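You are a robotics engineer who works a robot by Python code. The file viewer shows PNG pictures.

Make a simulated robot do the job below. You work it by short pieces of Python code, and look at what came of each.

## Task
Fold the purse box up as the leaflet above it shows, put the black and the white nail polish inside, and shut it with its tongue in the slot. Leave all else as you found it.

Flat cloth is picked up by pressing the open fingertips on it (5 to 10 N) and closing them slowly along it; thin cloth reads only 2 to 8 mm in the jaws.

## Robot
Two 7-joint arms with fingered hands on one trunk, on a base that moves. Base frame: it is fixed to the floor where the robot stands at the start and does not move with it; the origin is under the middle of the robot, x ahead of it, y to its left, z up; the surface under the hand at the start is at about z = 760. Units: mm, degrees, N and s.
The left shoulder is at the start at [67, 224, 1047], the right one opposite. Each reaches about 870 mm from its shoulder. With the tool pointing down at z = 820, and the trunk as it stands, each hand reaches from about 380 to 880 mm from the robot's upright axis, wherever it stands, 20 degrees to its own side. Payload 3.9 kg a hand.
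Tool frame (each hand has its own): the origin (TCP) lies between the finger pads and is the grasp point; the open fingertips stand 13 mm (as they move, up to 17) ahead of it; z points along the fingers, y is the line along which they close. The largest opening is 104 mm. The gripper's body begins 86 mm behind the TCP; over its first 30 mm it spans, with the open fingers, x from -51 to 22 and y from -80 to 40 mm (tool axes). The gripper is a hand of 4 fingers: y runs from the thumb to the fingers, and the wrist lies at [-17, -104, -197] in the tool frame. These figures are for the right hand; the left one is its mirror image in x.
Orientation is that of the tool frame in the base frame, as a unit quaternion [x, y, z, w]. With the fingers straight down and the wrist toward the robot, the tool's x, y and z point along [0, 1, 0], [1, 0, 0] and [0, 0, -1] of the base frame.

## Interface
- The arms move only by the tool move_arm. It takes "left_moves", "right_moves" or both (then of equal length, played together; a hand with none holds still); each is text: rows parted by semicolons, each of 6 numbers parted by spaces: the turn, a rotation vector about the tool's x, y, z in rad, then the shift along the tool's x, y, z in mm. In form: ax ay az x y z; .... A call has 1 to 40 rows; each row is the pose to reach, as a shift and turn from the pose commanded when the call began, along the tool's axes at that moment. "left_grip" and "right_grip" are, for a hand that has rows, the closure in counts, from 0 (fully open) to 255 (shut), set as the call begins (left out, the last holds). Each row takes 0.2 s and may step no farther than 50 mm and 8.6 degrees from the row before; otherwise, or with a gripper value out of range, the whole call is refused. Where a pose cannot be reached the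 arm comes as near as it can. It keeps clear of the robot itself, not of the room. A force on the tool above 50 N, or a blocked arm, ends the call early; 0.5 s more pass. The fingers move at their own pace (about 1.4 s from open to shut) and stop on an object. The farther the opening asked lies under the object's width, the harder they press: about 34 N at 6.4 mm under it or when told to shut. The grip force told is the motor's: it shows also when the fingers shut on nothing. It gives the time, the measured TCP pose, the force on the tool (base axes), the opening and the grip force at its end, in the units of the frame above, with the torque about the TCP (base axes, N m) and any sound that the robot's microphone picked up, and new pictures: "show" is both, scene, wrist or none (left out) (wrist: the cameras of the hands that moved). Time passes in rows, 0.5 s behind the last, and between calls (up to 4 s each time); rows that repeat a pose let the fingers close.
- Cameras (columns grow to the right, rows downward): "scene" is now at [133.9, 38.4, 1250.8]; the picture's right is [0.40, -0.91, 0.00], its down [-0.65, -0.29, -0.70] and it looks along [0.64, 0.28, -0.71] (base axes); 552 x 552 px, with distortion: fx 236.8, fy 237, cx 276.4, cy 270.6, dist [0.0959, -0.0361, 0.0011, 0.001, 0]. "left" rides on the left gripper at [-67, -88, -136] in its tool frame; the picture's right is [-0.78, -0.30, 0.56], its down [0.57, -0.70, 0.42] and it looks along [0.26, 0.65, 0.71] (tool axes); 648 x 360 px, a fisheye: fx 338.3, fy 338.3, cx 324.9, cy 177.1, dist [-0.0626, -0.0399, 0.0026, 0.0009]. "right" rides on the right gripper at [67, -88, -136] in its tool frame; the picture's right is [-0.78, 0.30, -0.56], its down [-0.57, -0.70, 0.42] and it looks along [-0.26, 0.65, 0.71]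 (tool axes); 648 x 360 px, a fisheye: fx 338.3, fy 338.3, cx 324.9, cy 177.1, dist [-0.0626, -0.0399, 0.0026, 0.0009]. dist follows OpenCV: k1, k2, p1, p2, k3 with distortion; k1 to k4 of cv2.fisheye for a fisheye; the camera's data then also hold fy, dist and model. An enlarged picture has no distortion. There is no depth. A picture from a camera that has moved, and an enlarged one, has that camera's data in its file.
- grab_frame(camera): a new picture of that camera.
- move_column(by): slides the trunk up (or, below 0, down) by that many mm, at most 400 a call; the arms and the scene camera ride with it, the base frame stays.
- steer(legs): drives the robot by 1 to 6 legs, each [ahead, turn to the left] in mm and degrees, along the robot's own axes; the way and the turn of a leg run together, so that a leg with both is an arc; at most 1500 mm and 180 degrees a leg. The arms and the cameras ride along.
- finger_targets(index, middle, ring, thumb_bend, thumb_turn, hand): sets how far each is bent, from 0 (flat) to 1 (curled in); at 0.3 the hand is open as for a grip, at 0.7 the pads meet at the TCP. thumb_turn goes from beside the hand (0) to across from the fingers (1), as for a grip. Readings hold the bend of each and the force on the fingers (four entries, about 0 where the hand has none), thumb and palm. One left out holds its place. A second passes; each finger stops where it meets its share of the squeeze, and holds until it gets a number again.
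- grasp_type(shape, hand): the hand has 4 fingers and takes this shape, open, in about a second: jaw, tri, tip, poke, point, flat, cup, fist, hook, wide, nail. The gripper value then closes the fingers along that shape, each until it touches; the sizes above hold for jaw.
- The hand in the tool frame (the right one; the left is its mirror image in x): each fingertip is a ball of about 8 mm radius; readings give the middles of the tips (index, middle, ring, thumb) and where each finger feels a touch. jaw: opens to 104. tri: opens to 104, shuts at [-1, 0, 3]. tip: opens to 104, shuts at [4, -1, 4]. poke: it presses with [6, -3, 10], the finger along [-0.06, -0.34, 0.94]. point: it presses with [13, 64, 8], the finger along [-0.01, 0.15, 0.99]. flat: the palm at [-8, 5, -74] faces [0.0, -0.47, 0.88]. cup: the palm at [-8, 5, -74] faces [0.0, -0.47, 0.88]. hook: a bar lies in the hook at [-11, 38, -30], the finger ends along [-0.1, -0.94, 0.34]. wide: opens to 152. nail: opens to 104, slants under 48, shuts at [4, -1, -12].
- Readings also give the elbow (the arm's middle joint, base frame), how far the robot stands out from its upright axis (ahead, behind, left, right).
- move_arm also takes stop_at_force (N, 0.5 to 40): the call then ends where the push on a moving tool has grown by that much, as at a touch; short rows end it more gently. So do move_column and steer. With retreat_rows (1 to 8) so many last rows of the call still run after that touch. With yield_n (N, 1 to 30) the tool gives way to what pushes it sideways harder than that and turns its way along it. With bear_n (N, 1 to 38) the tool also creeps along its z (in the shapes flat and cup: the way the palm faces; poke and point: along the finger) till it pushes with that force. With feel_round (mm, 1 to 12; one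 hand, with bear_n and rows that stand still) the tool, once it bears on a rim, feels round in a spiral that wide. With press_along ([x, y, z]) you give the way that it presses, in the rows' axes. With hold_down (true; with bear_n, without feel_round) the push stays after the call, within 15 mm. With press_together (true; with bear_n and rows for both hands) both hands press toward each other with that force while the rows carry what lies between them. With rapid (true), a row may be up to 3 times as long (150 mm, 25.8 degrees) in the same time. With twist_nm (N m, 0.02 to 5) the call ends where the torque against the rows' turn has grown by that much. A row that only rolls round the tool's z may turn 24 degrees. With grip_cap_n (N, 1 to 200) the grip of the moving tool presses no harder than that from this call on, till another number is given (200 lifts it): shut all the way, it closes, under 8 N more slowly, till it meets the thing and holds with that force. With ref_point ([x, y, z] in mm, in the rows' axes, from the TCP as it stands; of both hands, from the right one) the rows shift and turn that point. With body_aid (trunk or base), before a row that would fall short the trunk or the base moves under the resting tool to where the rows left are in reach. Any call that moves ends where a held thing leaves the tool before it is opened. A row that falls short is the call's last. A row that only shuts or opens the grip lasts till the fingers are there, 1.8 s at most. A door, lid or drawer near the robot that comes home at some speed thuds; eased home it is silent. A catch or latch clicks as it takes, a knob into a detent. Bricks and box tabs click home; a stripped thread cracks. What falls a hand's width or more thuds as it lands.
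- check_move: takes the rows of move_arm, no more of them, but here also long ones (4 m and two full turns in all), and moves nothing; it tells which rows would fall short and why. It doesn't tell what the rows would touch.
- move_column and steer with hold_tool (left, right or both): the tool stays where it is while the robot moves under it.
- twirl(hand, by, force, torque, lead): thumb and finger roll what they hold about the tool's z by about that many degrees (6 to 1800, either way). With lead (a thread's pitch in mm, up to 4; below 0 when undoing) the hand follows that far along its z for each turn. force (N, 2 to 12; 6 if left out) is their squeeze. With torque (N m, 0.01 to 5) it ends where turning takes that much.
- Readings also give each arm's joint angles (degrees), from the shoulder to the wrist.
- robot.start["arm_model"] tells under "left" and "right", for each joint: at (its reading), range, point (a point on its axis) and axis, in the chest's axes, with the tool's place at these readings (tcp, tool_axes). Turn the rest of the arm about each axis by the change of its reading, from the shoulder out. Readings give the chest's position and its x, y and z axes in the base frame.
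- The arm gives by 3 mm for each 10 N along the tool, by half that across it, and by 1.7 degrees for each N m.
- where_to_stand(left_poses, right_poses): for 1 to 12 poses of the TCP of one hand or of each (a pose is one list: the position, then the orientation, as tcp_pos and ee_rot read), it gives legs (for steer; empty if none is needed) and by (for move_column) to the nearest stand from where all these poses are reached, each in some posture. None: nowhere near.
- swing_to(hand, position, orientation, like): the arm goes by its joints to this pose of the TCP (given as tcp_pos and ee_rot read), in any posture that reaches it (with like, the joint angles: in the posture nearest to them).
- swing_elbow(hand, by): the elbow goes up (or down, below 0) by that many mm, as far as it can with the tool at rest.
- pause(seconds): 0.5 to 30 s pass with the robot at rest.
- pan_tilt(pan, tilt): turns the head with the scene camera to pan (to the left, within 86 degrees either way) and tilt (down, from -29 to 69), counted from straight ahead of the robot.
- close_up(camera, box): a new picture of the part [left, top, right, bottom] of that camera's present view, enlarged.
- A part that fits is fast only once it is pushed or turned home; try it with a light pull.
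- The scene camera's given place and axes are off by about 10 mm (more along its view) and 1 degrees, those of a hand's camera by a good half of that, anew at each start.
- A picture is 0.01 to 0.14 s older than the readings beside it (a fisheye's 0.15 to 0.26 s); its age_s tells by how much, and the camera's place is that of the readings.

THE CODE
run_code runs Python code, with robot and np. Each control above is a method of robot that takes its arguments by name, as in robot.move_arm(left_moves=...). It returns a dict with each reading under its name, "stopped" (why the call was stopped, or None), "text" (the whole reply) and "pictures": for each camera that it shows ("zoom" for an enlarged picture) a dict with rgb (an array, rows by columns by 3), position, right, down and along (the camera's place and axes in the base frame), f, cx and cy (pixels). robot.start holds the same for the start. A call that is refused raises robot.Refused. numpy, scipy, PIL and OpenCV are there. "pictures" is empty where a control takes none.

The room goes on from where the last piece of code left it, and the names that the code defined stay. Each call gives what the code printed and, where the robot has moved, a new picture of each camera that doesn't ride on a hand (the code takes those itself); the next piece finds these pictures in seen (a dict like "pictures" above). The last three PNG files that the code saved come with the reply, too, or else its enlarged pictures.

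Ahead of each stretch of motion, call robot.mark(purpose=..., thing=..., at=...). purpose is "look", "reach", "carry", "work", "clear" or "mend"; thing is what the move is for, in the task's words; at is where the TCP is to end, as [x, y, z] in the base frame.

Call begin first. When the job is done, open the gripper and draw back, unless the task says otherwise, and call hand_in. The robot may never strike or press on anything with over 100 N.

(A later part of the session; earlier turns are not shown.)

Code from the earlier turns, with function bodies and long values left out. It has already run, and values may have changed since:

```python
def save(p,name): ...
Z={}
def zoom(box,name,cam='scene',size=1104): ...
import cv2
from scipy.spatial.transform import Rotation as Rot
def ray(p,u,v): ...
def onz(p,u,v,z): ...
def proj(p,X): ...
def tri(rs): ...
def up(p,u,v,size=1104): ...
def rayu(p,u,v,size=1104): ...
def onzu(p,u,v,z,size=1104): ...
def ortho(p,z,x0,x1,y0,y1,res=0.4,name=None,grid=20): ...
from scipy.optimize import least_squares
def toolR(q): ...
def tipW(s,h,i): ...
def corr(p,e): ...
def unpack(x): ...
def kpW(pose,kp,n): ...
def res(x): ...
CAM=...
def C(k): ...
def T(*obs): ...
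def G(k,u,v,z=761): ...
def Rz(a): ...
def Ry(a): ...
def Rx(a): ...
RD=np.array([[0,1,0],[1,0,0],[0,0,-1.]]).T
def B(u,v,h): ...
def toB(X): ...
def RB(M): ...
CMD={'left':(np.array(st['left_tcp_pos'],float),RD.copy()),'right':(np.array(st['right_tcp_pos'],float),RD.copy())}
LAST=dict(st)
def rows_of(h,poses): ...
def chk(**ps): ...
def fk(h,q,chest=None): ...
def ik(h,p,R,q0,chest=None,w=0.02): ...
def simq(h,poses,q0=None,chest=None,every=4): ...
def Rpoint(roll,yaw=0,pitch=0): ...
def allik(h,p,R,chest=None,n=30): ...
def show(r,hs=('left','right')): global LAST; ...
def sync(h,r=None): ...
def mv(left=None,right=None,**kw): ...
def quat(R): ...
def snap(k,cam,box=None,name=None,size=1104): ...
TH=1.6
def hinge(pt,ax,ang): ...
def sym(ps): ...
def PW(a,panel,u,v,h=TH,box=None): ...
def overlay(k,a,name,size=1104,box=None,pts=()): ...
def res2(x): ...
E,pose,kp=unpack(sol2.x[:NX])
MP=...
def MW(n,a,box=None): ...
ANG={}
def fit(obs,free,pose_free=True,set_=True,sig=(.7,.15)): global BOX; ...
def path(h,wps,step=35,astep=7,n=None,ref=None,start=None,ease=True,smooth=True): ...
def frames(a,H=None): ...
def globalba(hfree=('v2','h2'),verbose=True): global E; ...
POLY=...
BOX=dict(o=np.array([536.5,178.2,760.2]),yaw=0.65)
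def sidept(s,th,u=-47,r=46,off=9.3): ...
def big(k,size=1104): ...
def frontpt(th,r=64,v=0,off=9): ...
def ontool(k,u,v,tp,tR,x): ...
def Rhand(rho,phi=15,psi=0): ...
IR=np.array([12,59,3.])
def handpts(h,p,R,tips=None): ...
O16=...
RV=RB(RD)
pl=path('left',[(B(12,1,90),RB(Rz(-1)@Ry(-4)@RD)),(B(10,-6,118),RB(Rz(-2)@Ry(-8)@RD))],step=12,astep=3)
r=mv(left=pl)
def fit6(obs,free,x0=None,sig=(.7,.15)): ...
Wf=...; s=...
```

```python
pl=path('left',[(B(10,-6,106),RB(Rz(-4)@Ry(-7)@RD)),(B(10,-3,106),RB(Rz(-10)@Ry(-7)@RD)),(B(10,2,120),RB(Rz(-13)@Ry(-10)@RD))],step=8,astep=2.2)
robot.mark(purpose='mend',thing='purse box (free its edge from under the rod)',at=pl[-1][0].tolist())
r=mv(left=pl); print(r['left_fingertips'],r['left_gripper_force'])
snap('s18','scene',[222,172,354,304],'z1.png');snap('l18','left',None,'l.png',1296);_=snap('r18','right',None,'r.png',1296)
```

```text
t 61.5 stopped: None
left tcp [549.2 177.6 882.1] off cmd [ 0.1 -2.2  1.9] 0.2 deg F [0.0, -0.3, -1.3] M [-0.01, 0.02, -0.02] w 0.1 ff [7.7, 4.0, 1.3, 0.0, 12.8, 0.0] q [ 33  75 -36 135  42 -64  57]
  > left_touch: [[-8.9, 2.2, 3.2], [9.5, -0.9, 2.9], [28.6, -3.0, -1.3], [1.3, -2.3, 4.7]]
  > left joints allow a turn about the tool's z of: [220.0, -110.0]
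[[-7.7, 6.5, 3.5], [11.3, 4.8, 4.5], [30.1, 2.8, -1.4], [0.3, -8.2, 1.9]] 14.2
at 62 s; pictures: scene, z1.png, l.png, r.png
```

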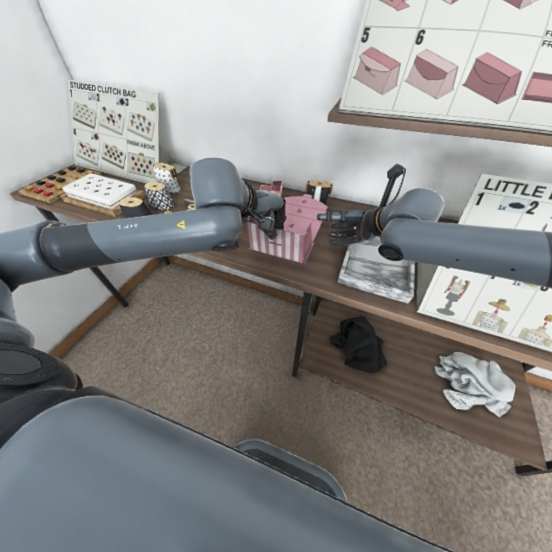

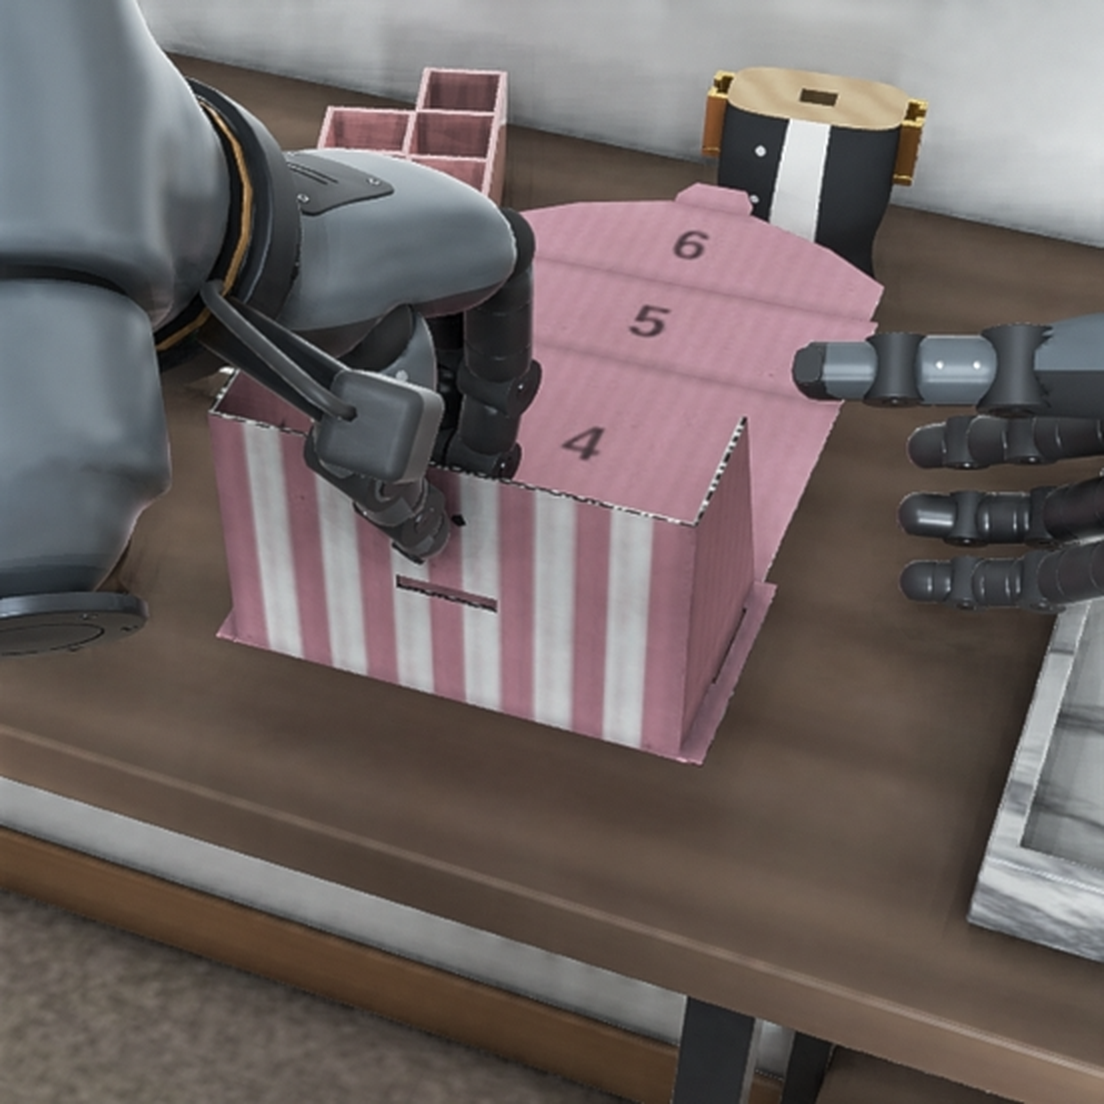

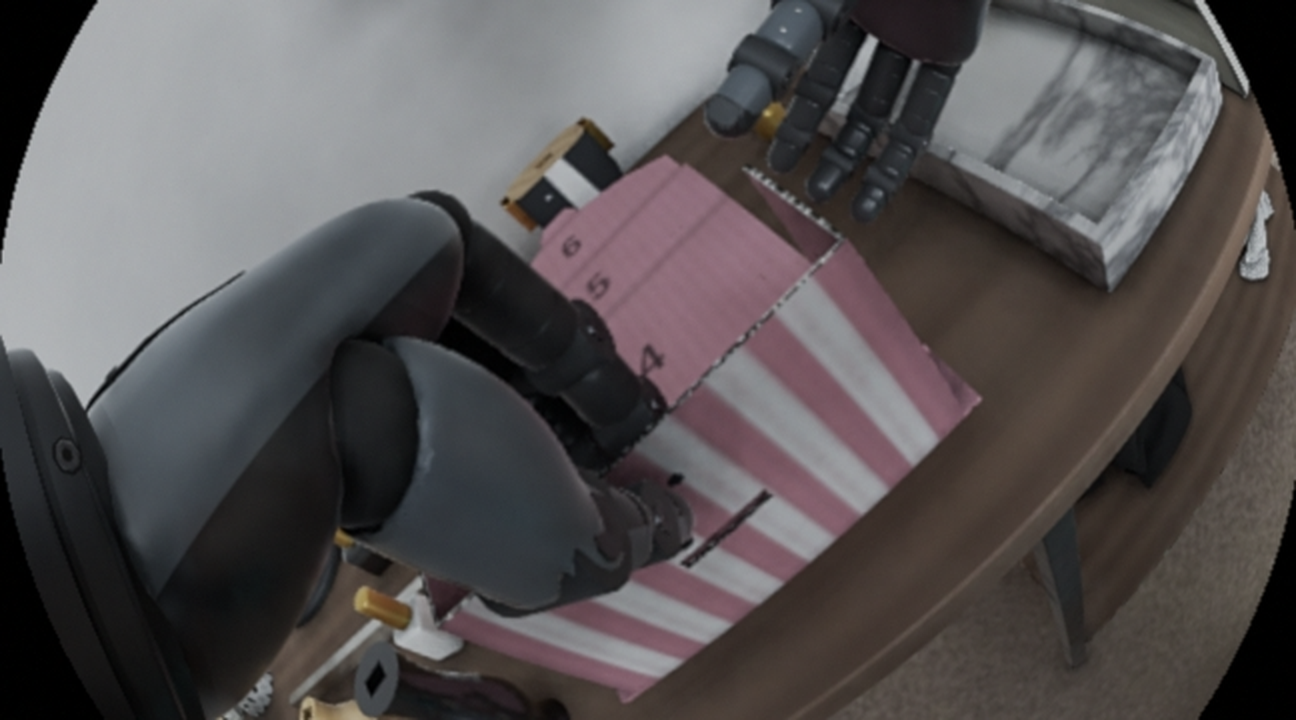

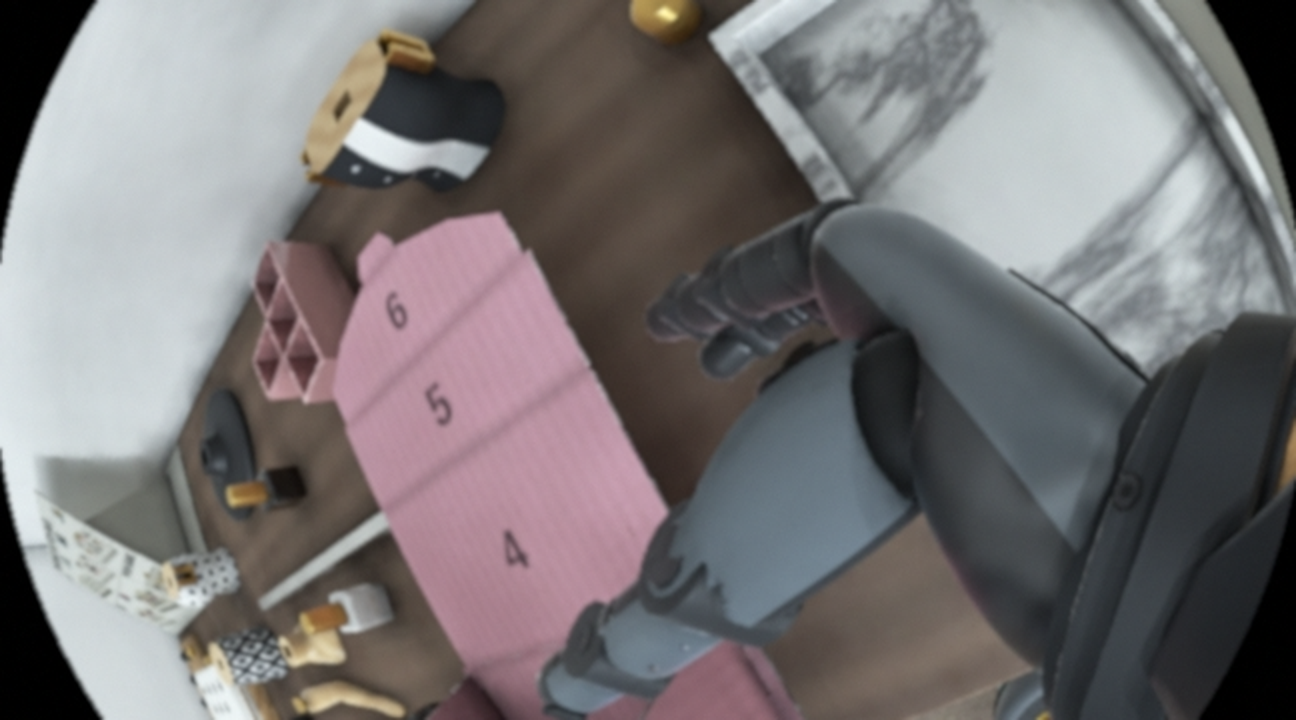

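```python
s,a,Wf=fit6({'s18':dict(FF_L=(216,635),FF_R=(702,764),FB_R=(776,587),H2f_R_o=(696,525),H2f_L_o=(208,414),SF_R=(742,417),F6c_R=(884,290),T5_R=(878,323),tsf_L_o=(397,576),tsb_R_o=(497,612),TGt_L=(697,182),TGt_R=(744,190),TGb_L=(674,201),TGb_R=(750,215)),
'l18':dict(size=1296,FF_R=(982,400),FF_L=(623,701),H2f_R_o=(843,239),SF_R=(742,169),F6c_R=(667,154),T5_R=(685,165)),
'r18':dict(size=1296,F6c_R=(499,212),T5_R=(527,250),C5_R=(589,368),TGt_R=(380,232),TGt_L=(357,262),T5_L=(345,428))},['a4','a5','a6'],x0=np.r_[540,170,810,-2,0,0])
for n in ('FF_L','FF_R','FB_L','FB_R','C5_L','C5_R','T5_L','T5_R','F6c_L','F6c_R','TGt_L','SF_R'): print(n,Wf(n))
print([tipW(LAST,'right',i) for i in range(4)])
```

```text
pos [545.  171.6 806.6] yaw,pitch,roll [-3.3 -6.7 -2.5] {'a4': -2.4, 'a5': 2.3, 'a6': 1.2} cost 27.9/73
FF_L [551.3 254.6 804.8]
FF_R [540.9  88.6 811.9]
FB_L [627.6 250.1 813.7]
FB_R [617.2  84.3 820.9]
C5_L [715.9 239.5 820.6]
C5_R [706.2  84.4 827.3]
T5_L [763.6 237.  826.1]
T5_R [753.8  81.5 832.8]
F6c_L [783.  233.1 828.9]
F6c_R [773.6  83.2 835.3]
TGt_L [817.7 165.7 836.9]
SF_R [591.1  98.4 901.4]
[array([703.9,  51. , 823.6]), array([686.9,  49.8, 807.4]), array([667.8,  42. , 793.7]), array([620.6,  82.5, 902.9])]
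at 62 s; pictures: none, as the robot has not moved
```

```python
def seg(a,b,ra,rb,n=4): return [(np.array(a,float)*(1-t)+np.array(b,float)*t,ra*(1-t)+rb*t) for t in np.linspace(0,1,n)]
def hand(h,c=0.0,shape='jaw'):
    """spheres (name, centre, radius) in the tool frame; c: 0 open .. 1 shut"""
    m=-1 if h=='left' else 1; S=[]
    L=lambda a,b:np.array(a,float)*(1-c)+np.array(b,float)*c
    if shape=='jaw':
        fs={'idx':[(12,31,-81),L((12,41.4,-39),(10,26,-37.5)),L((12,52,-16.5),(8,16.5,-14.5)),L((12,59,3),(7,8,4))],
            'mid':[(-11,33,-80),L((-11,43,-38),(-11,28,-36)),L((-11,53,-15),(-11,17,-14)),L((-11,60,4),(-11,8,4))],
            'ring':[(-36,31,-84),L((-36,41,-42),(-33,26,-41)),L((-35,52,-19),(-32,16,-18)),L((-35,60,0),(-30,8,0))]}
        th=[(0,-25,-98),L((0,-41,-49),(0,-26,-47)),L((0,-54,-21),(0,-18,-17)),L((0,-60,1),(0,-9,3))]
    else:
        fs={'idx':[(12,31,-81),(9,15,-39),(7,2.5,-17),(6,-8,-1)],'mid':[(-11,33,-80),(-11,33,-33),(-11,9,-30),(-10.5,-4.6,-46)],'ring':[(-36,31,-84),(-33,28,-38),(-31,5,-37),(-30,-7,-54)]}
        th=[(0,-25,-98),(8,-43,-51),(10,-18,-29),(6.6,-3.4,-40)]
    for n,j in fs.items():
        S+=[(n+'1',)+x for x in seg(j[0],j[1],11,11)]+[(n+'2',)+x for x in seg(j[1],j[2],11,9.5,3)]+[(n+'3',)+x for x in seg(j[2],j[3],9.5,8,3)]
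    S+=[('th1',)+x for x in seg(th[0],th[1],17,13)]+[('th2',)+x for x in seg(th[1],th[2],12,10,3)]+[('th3',)+x for x in seg(th[2],th[3],10,8,3)]
    for x in (8,-12,-34): S+=[('palm',)+y for y in seg((x,25,-86),(x*.6-6,-45,-122),14,18,5)]
    S+=[('wrist',)+y for y in seg((-17,-62,-140),(-17,-104,-197),33,48,4)]
    S+=[('cam',np.array([70,-95,-144.]),21)]+[('cam',)+y for y in seg((10,-75,-150),(60,-92,-146),10,10,4)]
    return [s[0] for s in S],np.array([s[1] for s in S])*[m,1,1],np.array([s[2] for s in S])
def boxpts(a,box=None,panels=None,d=4):
    from matplotlib.path import Path as MPath
    return None
def polygrid(po,d=3):
    po=np.array(po,np.float32); lo,hi=po.min(0),po.max(0)
    g=[(u,v) for u in np.arange(lo[0],hi[0],d) for v in np.arange(lo[1],hi[1],d) if cv2.pointPolygonTest(po,(float(u),float(v)),False)>=0]
    for i in range(len(po)): g+=list(np.linspace(po[i],po[(i+1)%len(po)],int(np.linalg.norm(po[i]-po[(i+1)%len(po)])/2)+2))
    return np.array(g)
PG={}
for pan,po in POLY:
    if pan not in PG: g=polygrid(po); PG[pan]=np.c_[g,np.full(len(g),.8),np.ones(len(g))]
from scipy.spatial import cKDTree
def clear(h,pose,model,a,box=None,others=(),top=4,skip=()):
    n,P,rad=model; W=pose[0]+P@pose[1].T; b=box or BOX; F=frames(a); out=[]
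    for pan,g in PG.items():
        if pan in skip: continue
        Q=b['o']+(g@F[pan].T)[:,:3]@Rz(b['yaw']).T; d=cKDTree(Q).query(W)[0]-rad-.8; i=d.argmin(); out.append((d[i],n[i]+'/'+pan))
    d=W[:,2]-rad-760.2+1000*(W[:,0]+rad<515); i=d.argmin(); out.append((d[i],n[i]+'/table'))
    d=np.linalg.norm(np.maximum(0,np.abs(W-[671,-95,775])-[123,96,19]),axis=1)-rad; i=d.argmin(); out.append((d[i],n[i]+'/tray'))
    for nm,cx,cy,r_,zt in OBST:
        d=np.hypot(np.maximum(0,np.hypot(W[:,0]-cx,W[:,1]-cy)-r_),np.maximum(0,W[:,2]-zt))-rad; i=d.argmin(); out.append((d[i],n[i]+'/'+nm))
    for pose2,(n2,P2,r2) in others:
        W2=pose2[0]+P2@pose2[1].T; D=np.linalg.norm(W[:,None]-W2[None],axis=2)-rad[:,None]-r2[None]; i,j=np.unravel_index(D.argmin(),D.shape); out.append((D[i,j],n[i]+'/other '+n2[j]))
    out.sort(); return ', '.join('%s %.0f'%(s,d) for d,s in out[:top])
OBST=[('post',590,328,23,861),('torso',859,137,48,860),('org',830,290,50,818)]
BOX0=dict(BOX)
BOX=dict(o=np.array([545,170,760.2]),yaw=-2.0)
TIPS_R=np.array([[12,59,3],[-11,60,4],[-35,59,0.]])
def backpose(th,rho,phi=12,psi=-10,r=80,v=-56,off=9.3):
    R=Rhand(rho,phi,psi); t=np.radians(th)
    e=Rz(BOX['yaw'])@np.array([np.cos(t),0,np.sin(t)]); n=Rz(BOX['yaw'])@np.array([np.sin(t),0,-np.cos(t)])
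    rel=(TIPS_R-TIPS_R[0])@R.T
    tip=B(78.6,v,.8)+r*e+n*(off-(rel@n).min())
    return tip-R@TIPS_R[0],R
Lset=(B(14,5,73),Rz(-12)@RD)
for th,rho in ((42,48),(55,38),(68,27),(80,16),(90,6),(97,0)):
    po=backpose(th,rho); a=dict(ANG,a4=th)
    print(th,toB(po[0]+po[1]@TIPS_R[0]),'ring',toB(po[0]+po[1]@TIPS_R[2]),'th',toB(po[0]+po[1]@[0,-60,1]),'R:',clear('right',po,hand('right'),a,others=[(Lset,hand('left',1))]),'| L:',clear('left',Lset,hand('left',1),a,skip=('front',),top=2))
```

```text
42 [144.3 -56.   47.4] ring [111.5 -71.4  17.3] th [ 54.5 -56.8 126.5] R: idx2/back -8, idx2/top -7, ring3/table 9, ring1/tray 14 | L: ring2/sideL 31, idx2/sideR 58
55 [133.3 -56.   60.2] ring [106.6 -71.5  24.6] th [ 31.7 -62.4 123. ] R: idx2/back -6, idx2/top -5, ring3/table 16, ring1/tray 16 | L: ring2/sideL 31, idx2/sideR 58
68 [119.5 -56.   70.6] ring [100.5 -71.2  30.2] th [  8.5 -68.4 113.4] R: mid2/back -4, idx2/top -3, ring1/tray 17, th3/front 19 | L: ring2/sideL 31, idx2/sideR 58
80 [104.5 -56.   77.5] ring [ 93.9 -70.4  33.9] th [-11.8 -74.   98.7] R: mid2/back -3, idx2/top -2, ring3/sideR 15, palm/tray 16 | L: ring2/sideL 31, ring1/top 41
90 [ 90.5 -56.   80.8] ring [ 87.9 -69.3  35.7] th [-26.9 -78.6  81.7] R: mid2/back -3, idx2/top -1, ring3/sideR 9, palm/tray 12 | L: ring1/flap 16, ring1/top 18
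97 [ 81.4 -56.   81.7] ring [ 83.6 -68.5  36.4] th [-35.  -81.   70.4] R: mid2/back -2, idx2/top 0, ring3/sideR 5, palm/tray 10 | L: ring1/flap -3, ring1/top 3
at 62 s; pictures: none, as the robot has not moved
```

```python
R1=Rhand(50,17,2)
p1=path('right',[(B(162,-104,51),R1),(B(160,-58,50),R1)],ref=IR,step=18)
po=backpose(46,45,phi=16,psi=-8)
p2r=path('right',[po],start=p1[-1],n=8)
Lset=(B(14,5,78),Rz(-12)@Ry(-1)@RD)
p2l=path('left',[Lset],n=8)
air=dict(o=np.array([545,171.6,812.]),yaw=-3.3)
for po_ in p1[1::2]: print('1',clear('right',po_,hand('right'),dict(ANG,a4=2),box=air,others=[(CMD['left'],hand('left',1))]))
for i in range(0,8,2): 
    b=dict(o=np.array([545,171,p2l[i][0][2]-71]),yaw=-3); print('2',clear('right',p2r[i],hand('right'),ANG,box=b,skip=('back','top','flap'),others=[(p2l[i],hand('left',1))]))
c=chk(right=p1+p2r)
robot.mark(purpose='reach',thing='purse box (under back panel 4)',at=p1[-1][0].tolist())
r=mv(right=p1)
robot.mark(purpose='work',thing='purse box (set it down, folding back panel 4 up)',at=p2l[-1][0].tolist())
r=mv(left=p2l,right=p2r)
snap('s19','scene',[222,172,354,304],'z1.png');snap('l19','left',None,'l.png',1296);_=snap('r19','right',None,'r.png',1296)
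```

```text
1 th3/sideR 8, idx3/back 10, idx3/top 10, ring1/tray 11
1 idx3/back -9, idx3/top -2, th2/sideR 10, ring3/table 13
1 idx3/back -8, idx3/top -2, th2/sideR 10, ring3/table 13
2 th2/sideR 9, ring3/table 13, ring1/floor 27, ring1/tray 28
2 th2/sideR 7, ring3/table 12, ring1/tray 25, ring2/floor 26
2 ring3/table 12, th2/sideR 14, ring1/tray 23, th3/other idx1 24
2 ring3/table 12, ring1/tray 21, th3/other idx1 22, th2/sideR 23
every row is in reach
right fingertips at the last pose, as now bent (base frame): [[684.0, 108.0, 812.0], [669.0, 103.0, 795.0], [653.0, 93.0, 780.0], [590.0, 117.0, 885.0]]
t 63.2 stopped: None
right tcp [655.7 117.6 846.3] off cmd [-0.7 -0.2 -0.6] 0.2 deg F [0.3, -0.2, -0.3] M [0.02, -0.01, -0.03] w 103.5 ff [0.2, 0.0, 0.0, 0.0, 0.0, 0.0] q [ 83  42 -92  94  65 -24 156]
  > left_touch: [[-8.1, 2.4, 2.6], [10.7, -0.9, 3.6], [28.2, -4.6, -1.0], [1.1, -2.1, 3.7]]
  > right joints allow a turn about the tool's z of: [80.0, -130.0]
t 65.2 stopped: None
left tcp [557.5 172.4 838.8] off cmd [-1.7 -2.1  0.6] 0.3 deg F [-0.5, -0.1, 0.1] M [0.0, -0.02, 0.0] w 0.1 ff [7.6, 3.7, 1.8, 0.0, 13.8, 0.0] q [ 38  68 -42 128  46 -70  53]
right tcp [633.4 110.  844.4] off cmd [-0.4 -0.1  0.1] 0.3 deg F [1.3, 0.2, -0.3] M [-0.02, 0.04, 0.0] w 103.5 ff [0.5, 0.0, 0.0, 0.1, 0.7, 0.0] q [ 86  45 -96  96  80 -16 133]
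  > left_touch: [[-8.5, 1.0, 3.9], [10.7, -1.0, 4.5], [29.2, -4.0, 0.8], [0.9, -3.0, 1.4]]
  > right_touch: [[15.9, 39.4, -30.3], -, -, [-6.8, -58.9, -10.3]]
  > left joints allow a turn about the tool's z of: [220.0, -110.0]
  > right joints allow a turn about the tool's z of: [80.0, 0.0]
at 65 s; pictures: scene, z1.png, l.png, r.png
```

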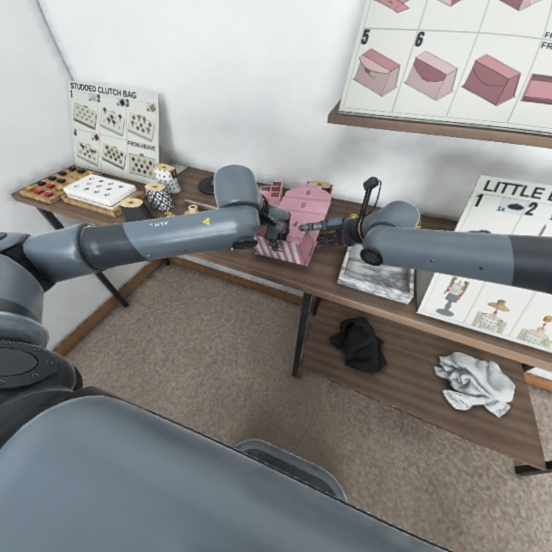

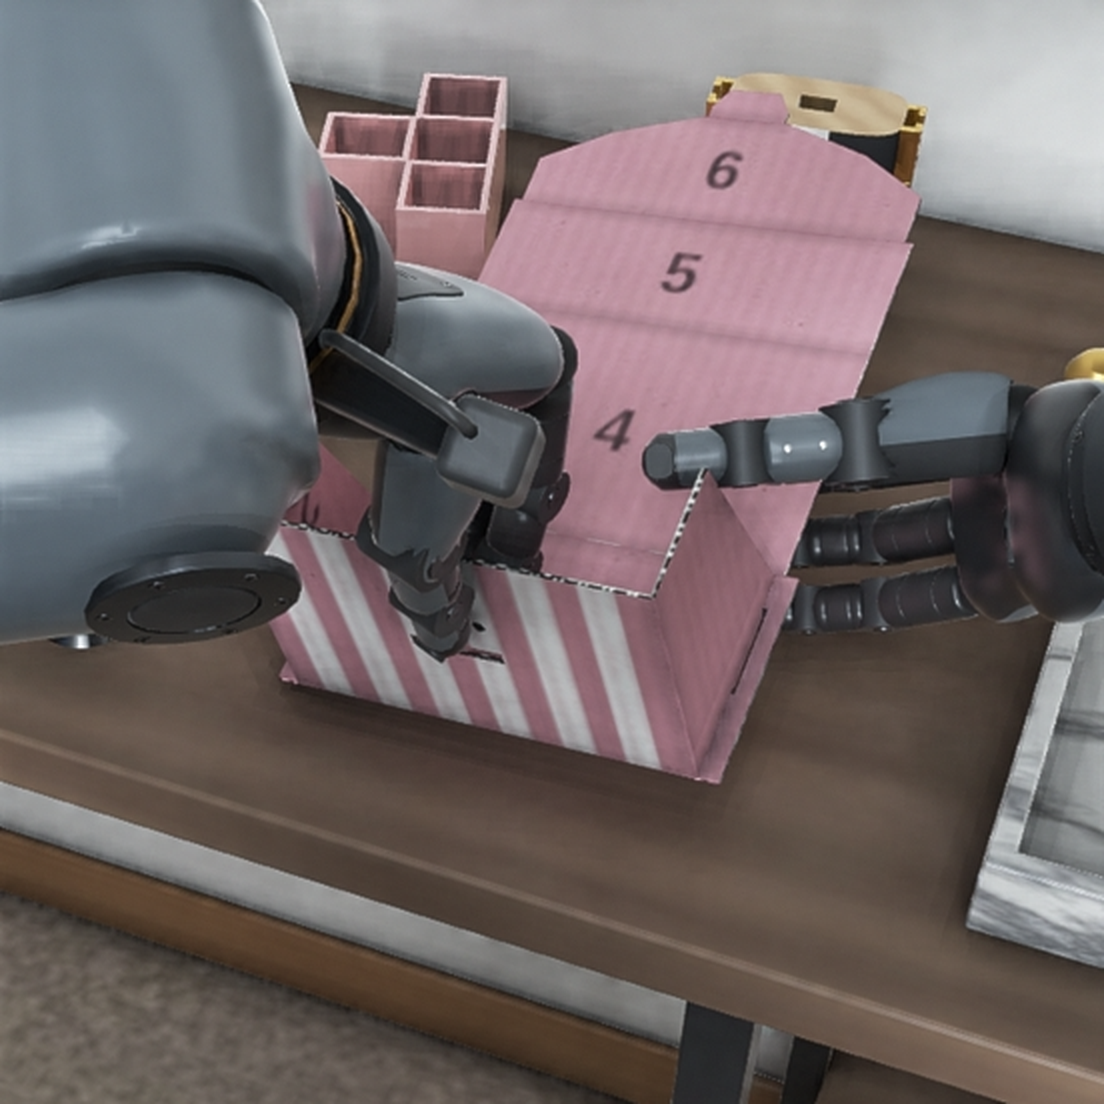

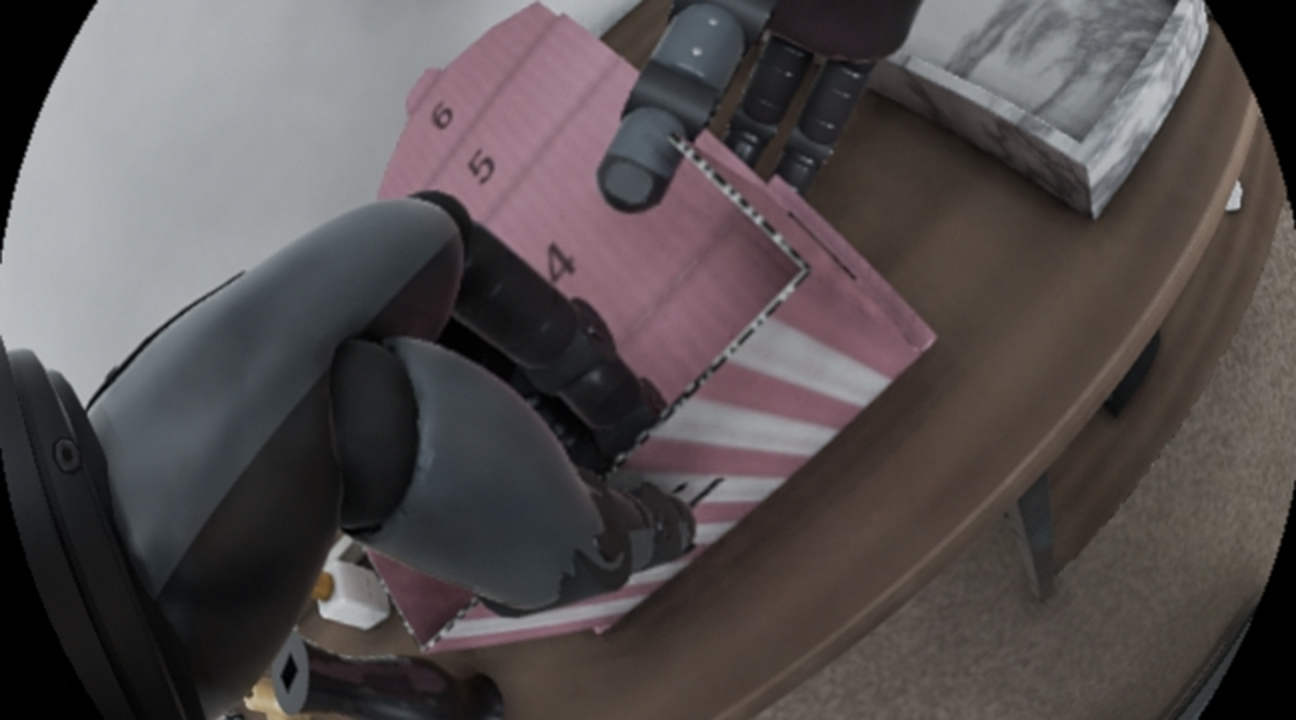

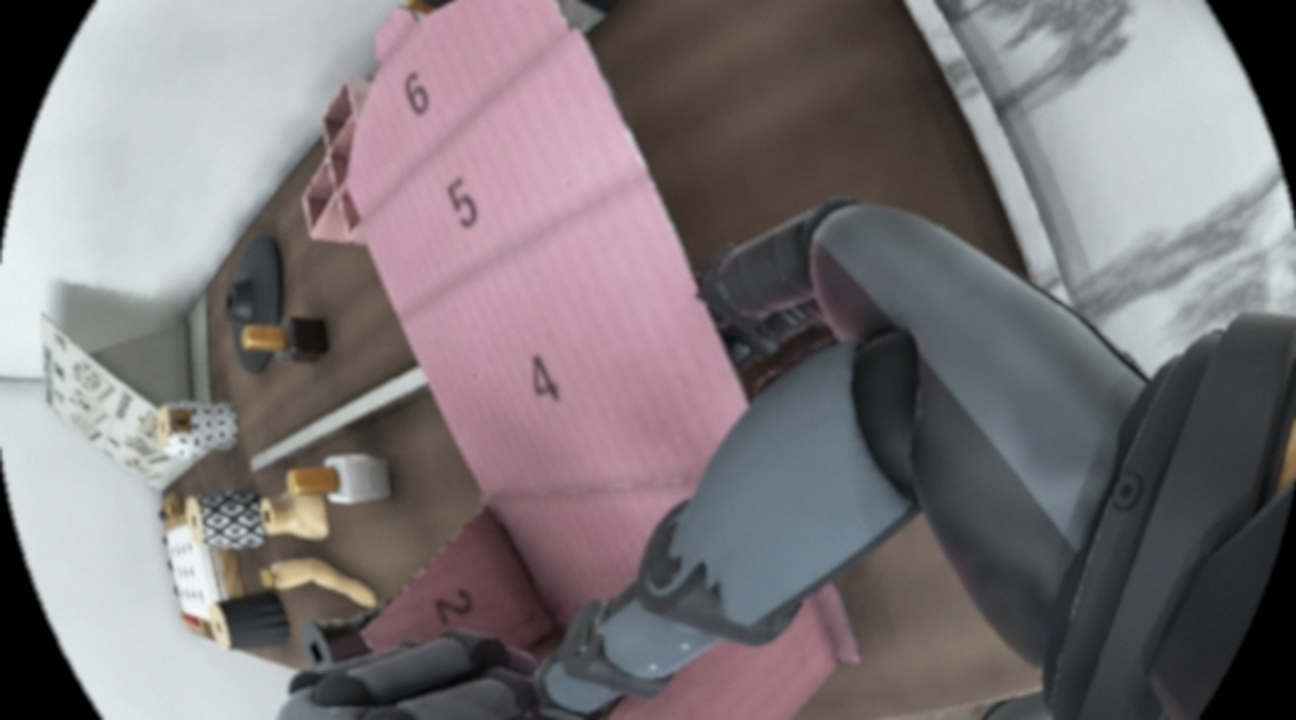

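```python
ANG.update(a4=10)
s,a,Wf=fit6({'s19':dict(FF_L=(279,678),FF_R=(720,783),FB_R=(798,579),H2f_R_o=(655,598),SF_R=(703,468),F6c_R=(921,199),T5_R=(913,245),T5_L=(516,199),F6c_L=(541,156),TGt_L=(730,91),TGt_R=(782,95)),
'l19':dict(size=1296,FF_R=(938,338),H2f_R_o=(809,269),H2f_L_o=(426,652),SF_R=(671,137),F6c_R=(537,2),T5_R=(561,11),FB_R=(777,176)),
'r19':dict(size=1296,T5_R=(577,30),C5_R=(646,178),FF_R=(859,660),FB_L=(482,501))},['a4','a5','a6'],x0=np.r_[580,170,770,-2,-25,0])
for n in ('FF_L','FF_R','FB_L','FB_R','C5_L','C5_R','T5_R','F6c_R','TGt_L','SF_R','H2f_R'): print(n,Wf(n))
print([tipW(LAST,'right',i) for i in range(4)],[tipW(LAST,'left',i) for i in range(4)])
```

```text
pos [567.3 165.6 776.1] yaw,pitch,roll [ -4.4 -20.7 -10. ] {'a4': 0.9, 'a5': 0.3, 'a6': 1.4} cost 12.7/65
FF_L [579.4 247.2 764.6]
FF_R [556.7  84.5 791.6]
FB_L [651.1 241.6 791.8]
FB_R [628.5  79.1 818.8]
C5_L [732.9 230.3 825.4]
C5_R [711.7  78.3 850.7]
T5_R [756.2  74.9 868.7]
F6c_R [774.7  76.4 876. ]
TGt_L [822.2 157.  877.7]
SF_R [585.6 105.7 888.2]
H2f_R [545.2 108.8 873.4]
[array([683.9, 108. , 812.4]), array([668.9, 104. , 794.7]), array([653. ,  93. , 779.1]), array([591. , 117.8, 885.6])] [array([562.3, 164.3, 835.7]), array([564.6, 182.4, 834.3]), array([565.6, 200.6, 839.2]), array([548.5, 174.5, 835.6])]
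at 65 s; pictures: none, as the robot has not moved
```

```python
pl=path('left',[(B(15,4,80),Rz(-10)@Rx(5)@Ry(13)@RD)],astep=3.5)
pr=path('right',[(B(178,-56,46),Rhand(52,16,-6))],ref=IR,n=len(pl))
c=chk(left=pl,right=pr)
robot.mark(purpose='mend',thing='purse box (level it on the table)',at=pl[-1][0].tolist())
r=mv(left=pl,right=pr)
snap('s20','scene',[222,172,354,304],'z1.png');snap('l20','left',None,'l.png',1296);_=snap('r20','right',None,'r.png',1296)
```

```text
every row is in reach
left fingertips at the last pose, as now bent (base frame): [[563.0, 164.0, 836.0], [565.0, 182.0, 837.0], [566.0, 201.0, 843.0], [550.0, 173.0, 840.0]]
right fingertips at the last pose, as now bent (base frame): [[720.0, 107.0, 806.0], [703.0, 103.0, 792.0], [685.0, 93.0, 779.0], [637.0, 123.0, 891.0]]
t 67.1 stopped: None
left tcp [560.  170.9 840.6] off cmd [-0.1 -2.6  0.4] 0.5 deg F [0.3, 0.3, 0.3] M [-0.03, -0.09, 0.04] w 0.1 ff [9.9, 3.2, 0.7, 0.0, 13.7, 0.0] q [ 50  61 -47 119  57 -86  50]
right tcp [673.5 111.1 845.2] off cmd [-1.2 -1.4  0.6] 0.2 deg F [-0.4, -0.6, -0.8] M [-0.02, 0.02, 0.0] w 95.5 ff [0.7, 0.1, 0.0, 0.0, 0.0, 0.0] q [ 85  39 -90  84 100 -26 119]
  > left_touch: [[-7.9, 0.2, 3.7], [9.9, -0.6, 4.7], [29.3, -5.2, 1.0], [1.4, -3.0, 0.5]]
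  > right_touch: [[15.6, 45.9, -17.0], -, -, -]
  > left joints allow a turn about the tool's z of: [150.0, -90.0]
  > right joints allow a turn about the tool's z of: [50.0, -10.0]
at 69 s; pictures: scene, z1.png, l.png, r.png
```

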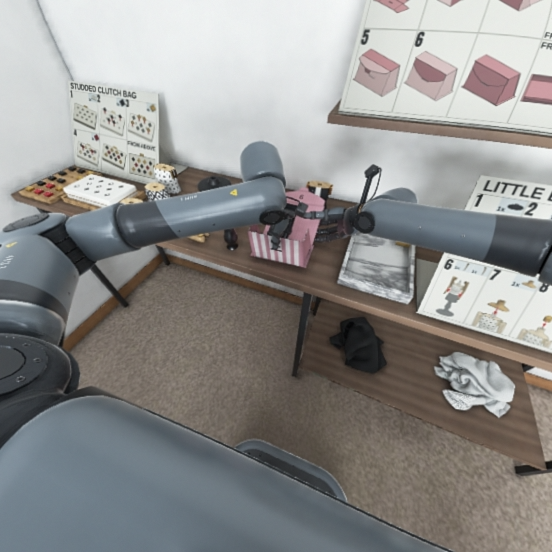

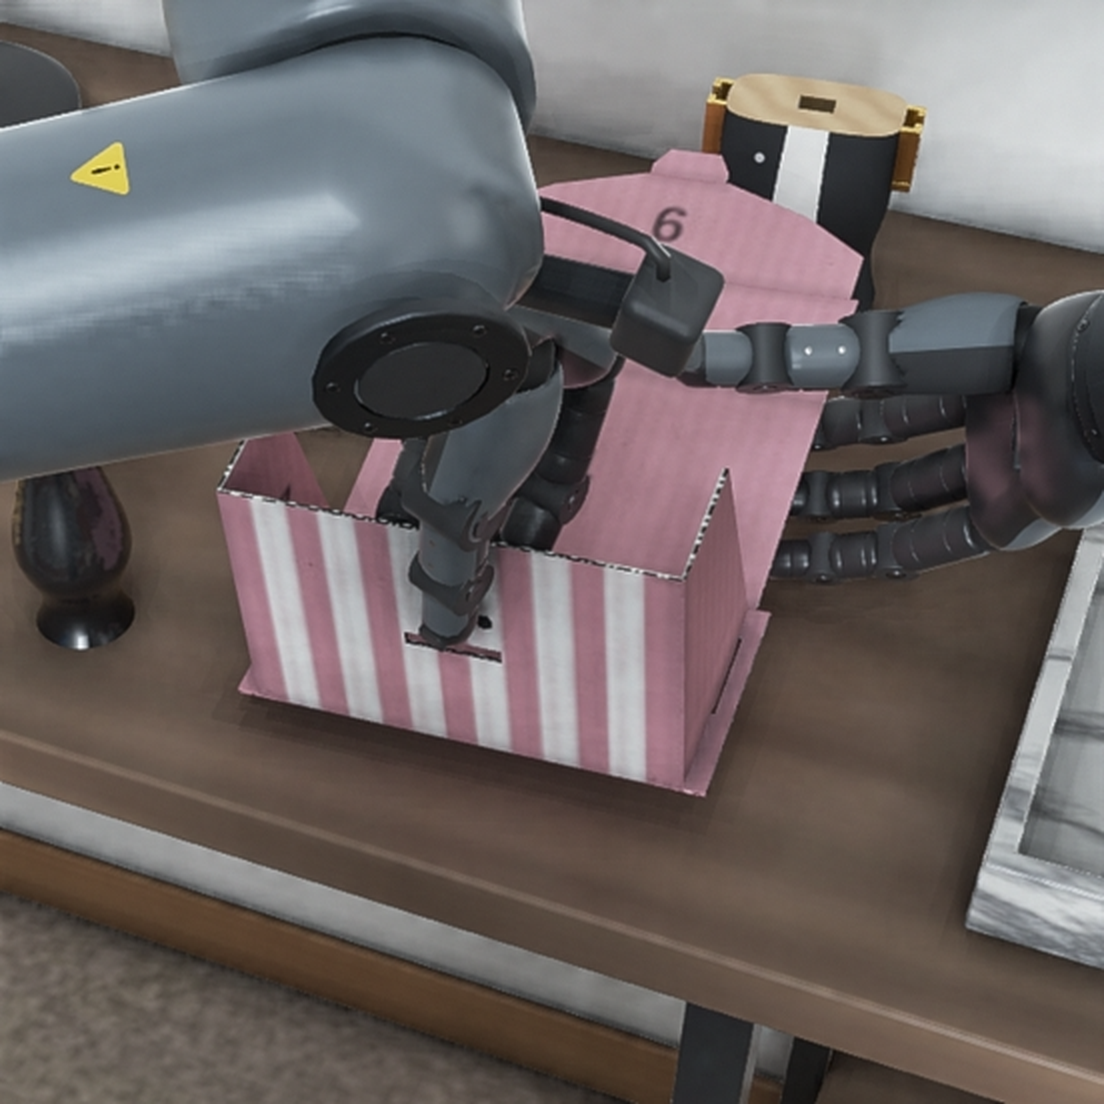

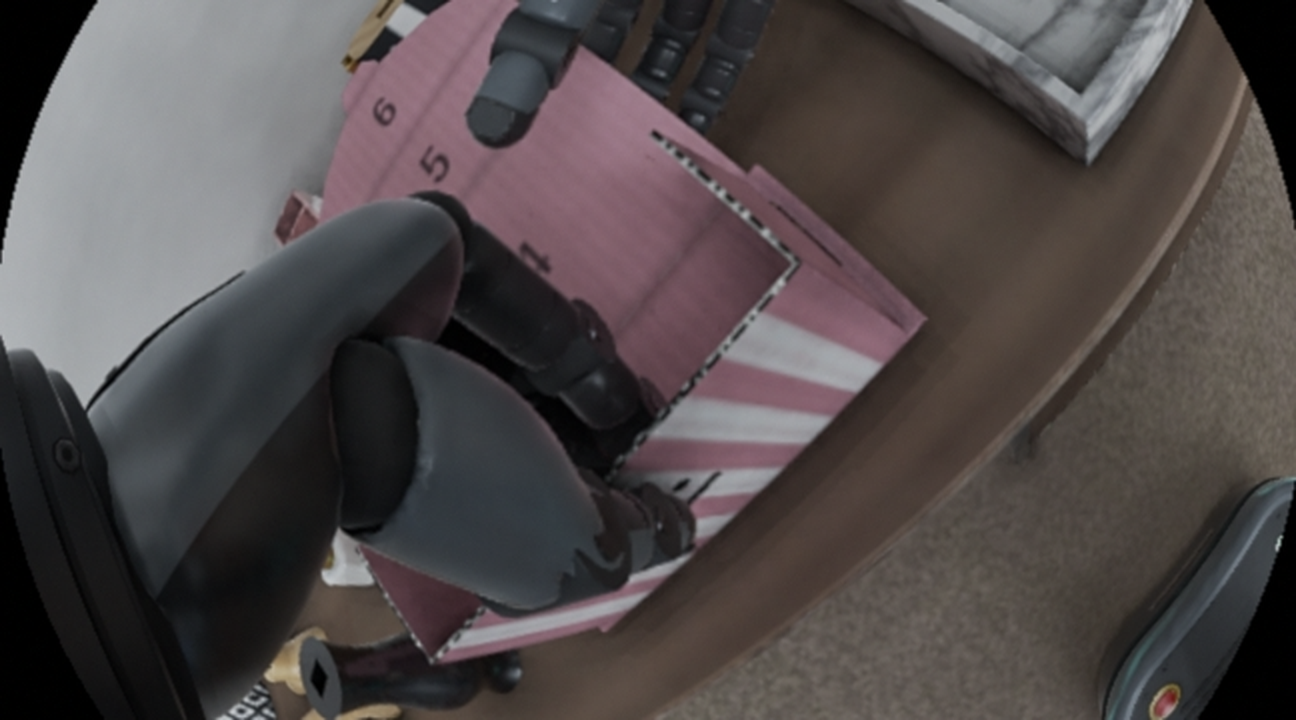

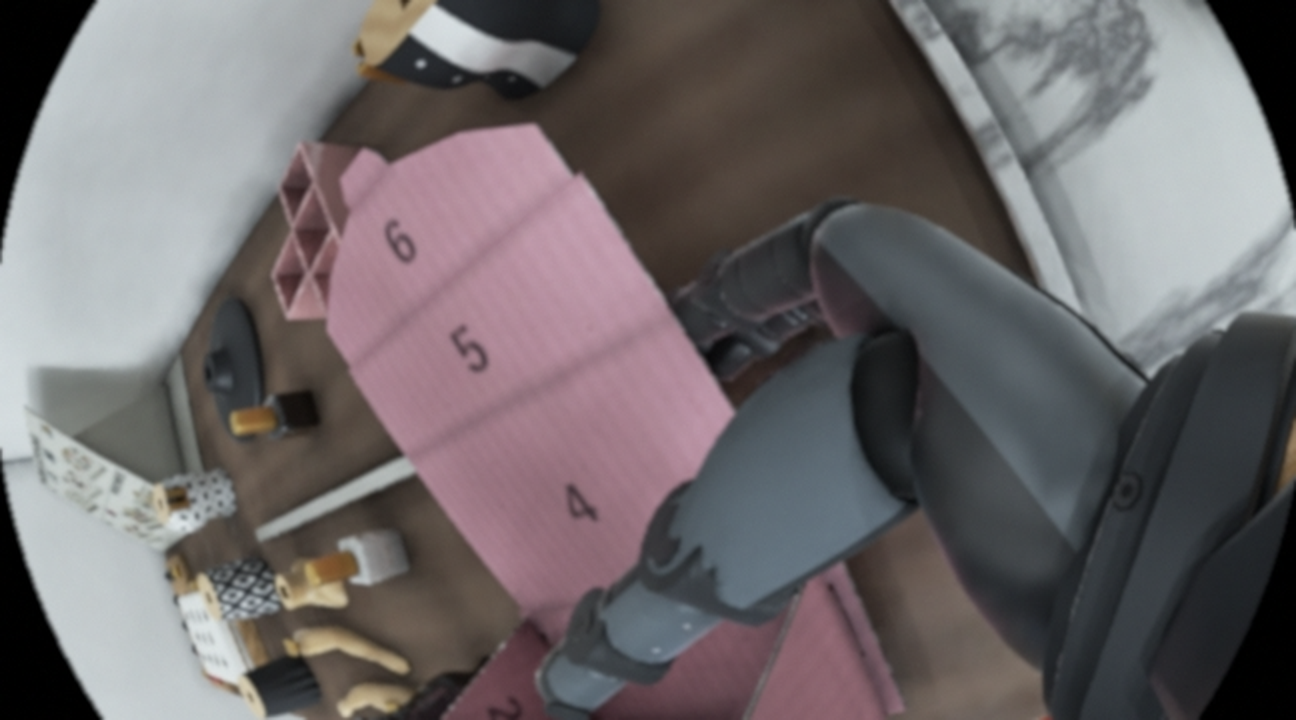

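```python
ANG.update(a4=2)
s,a,Wf=fit6({'s20':dict(FF_L=(238,690),FF_R=(706,795),FB_R=(771,613),H2f_R_o=(685,580),H2f_L_o=(216,489),SF_R=(723,467),F6c_R=(864,259),T5_R=(858,300),TGt_L=(671,149),TGt_R=(721,155)),
'l20':dict(size=1296,FF_R=(927,319),H2f_R_o=(802,263),H2f_L_o=(433,665),SF_R=(651,133),FB_R=(756,164),FF_L=(604,632)),
'r20':dict(size=1296,T5_R=(582,175),F6c_R=(537,124),F6c_L=(328,326),T5_L=(350,372),FF_R=(903,712))},['a4','a5','a6'],x0=np.r_[560,170,770,-2,-10,0])
for n in ('FF_L','FF_R','FB_L','FB_R','C5_L','C5_R','T5_R','F6c_R','TGt_L','SF_R','H2f_R','H2f_L'): print(n,Wf(n))
print([tipW(LAST,'right',i) for i in range(4)],[tipW(LAST,'left',i) for i in range(4)])
```

```text
pos [558.2 171.6 780.5] yaw,pitch,roll [ -1.1 -10.3  -4.6] {'a4': -0.0, 'a5': 22.6, 'a6': -15.0} cost 24.3/63
FF_L [562.  254.6 775.9]
FF_R [556.4  88.8 788.9]
FB_L [637.7 253.  789.6]
FB_R [632.1  87.4 802.6]
C5_L [725.1 246.  805.9]
C5_R [719.9  91.  818. ]
T5_R [760.   91.5 844.1]
F6c_R [779.1  94.1 849.9]
TGt_L [819.3 178.5 855.3]
SF_R [600.7 103.5 880.8]
H2f_R [558.1 104.3 873.6]
H2f_L [563.1 252.4 862. ]
[array([718.4, 106.4, 809.2]), array([702.7, 102.7, 791.9]), array([684.5,  92.7, 778.3]), array([635.1, 122.7, 890.9])] [array([564.2, 163.5, 835.5]), array([565.7, 181.8, 836.1]), array([566.5, 199.6, 842.4]), array([551.9, 173. , 839.6])]
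at 69 s; pictures: none, as the robot has not moved
```

```python
sync('left'); p,R=CMD['left']
pa=path('left',[(p+[0,0,-14],R)],n=4)
pb=[pa[-1]]*3
pc=path('left',[(p+[9,0,-14],R)],n=4,start=pa[-1])
pd=path('left',[(p+[9,0,-14],Rz(-10)@Rx(1)@Ry(4)@RD)],n=6,start=pc[-1])
robot.mark(purpose='work',thing='purse box (press it flat on the table)',at=(pd[-1][0]-[0,0,7]).tolist())
r=mv(left=pa+pb+pc+pd,bear_n=7,hold_down=True,press_along=(R.T@np.array([0,0,-1.])).round(3).tolist()); show(r,('right',))
snap('s21','scene',[222,172,354,304],'z1.png');snap('l21','left',None,'l.png',1296);_=snap('r21','right',None,'r.png',1296)
```

```text
t 72.3 stopped: None
left tcp [568.9 171.5 823.4] off cmd [-0.1  0.6 -3.2] 0.7 deg F [-2.1, 1.0, 7.9] M [0.07, -0.04, 0.03] w 0.1 ff [7.8, 3.3, 1.1, 0.1, 14.4, 0.0] q [ 42  64 -46 122  48 -76  53]
  > left_touch: [[-8.3, 1.1, 4.6], [9.7, -0.6, 4.4], [29.1, -2.9, 0.6], [1.2, -2.2, 2.1]]
  > right_touch: [[11.8, 40.0, -13.6], -, -, -]
  > left joints allow a turn about the tool's z of: [210.0, -120.0]
t 72.3 stopped: None
right tcp [673.6 111.3 845.8] off cmd [-1.1 -1.2  1.2] 0.1 deg F [0.1, 0.1, -1.0] M [0.04, 0.01, 0.02] w 96.7 ff [1.1, 0.0, 0.1, 0.0, 0.1, 0.0] q [ 85  39 -90  83 100 -26 118]
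  > left_touch: [[-8.3, 1.1, 4.6], [9.7, -0.6, 4.4], [29.1, -2.9, 0.6], [1.2, -2.2, 2.1]]
  > right_touch: [[11.8, 40.0, -13.6], -, -, -]
  > left joints allow a turn about the tool's z of: [210.0, -120.0]
at 74 s; pictures: scene, z1.png, l.png, r.png
```

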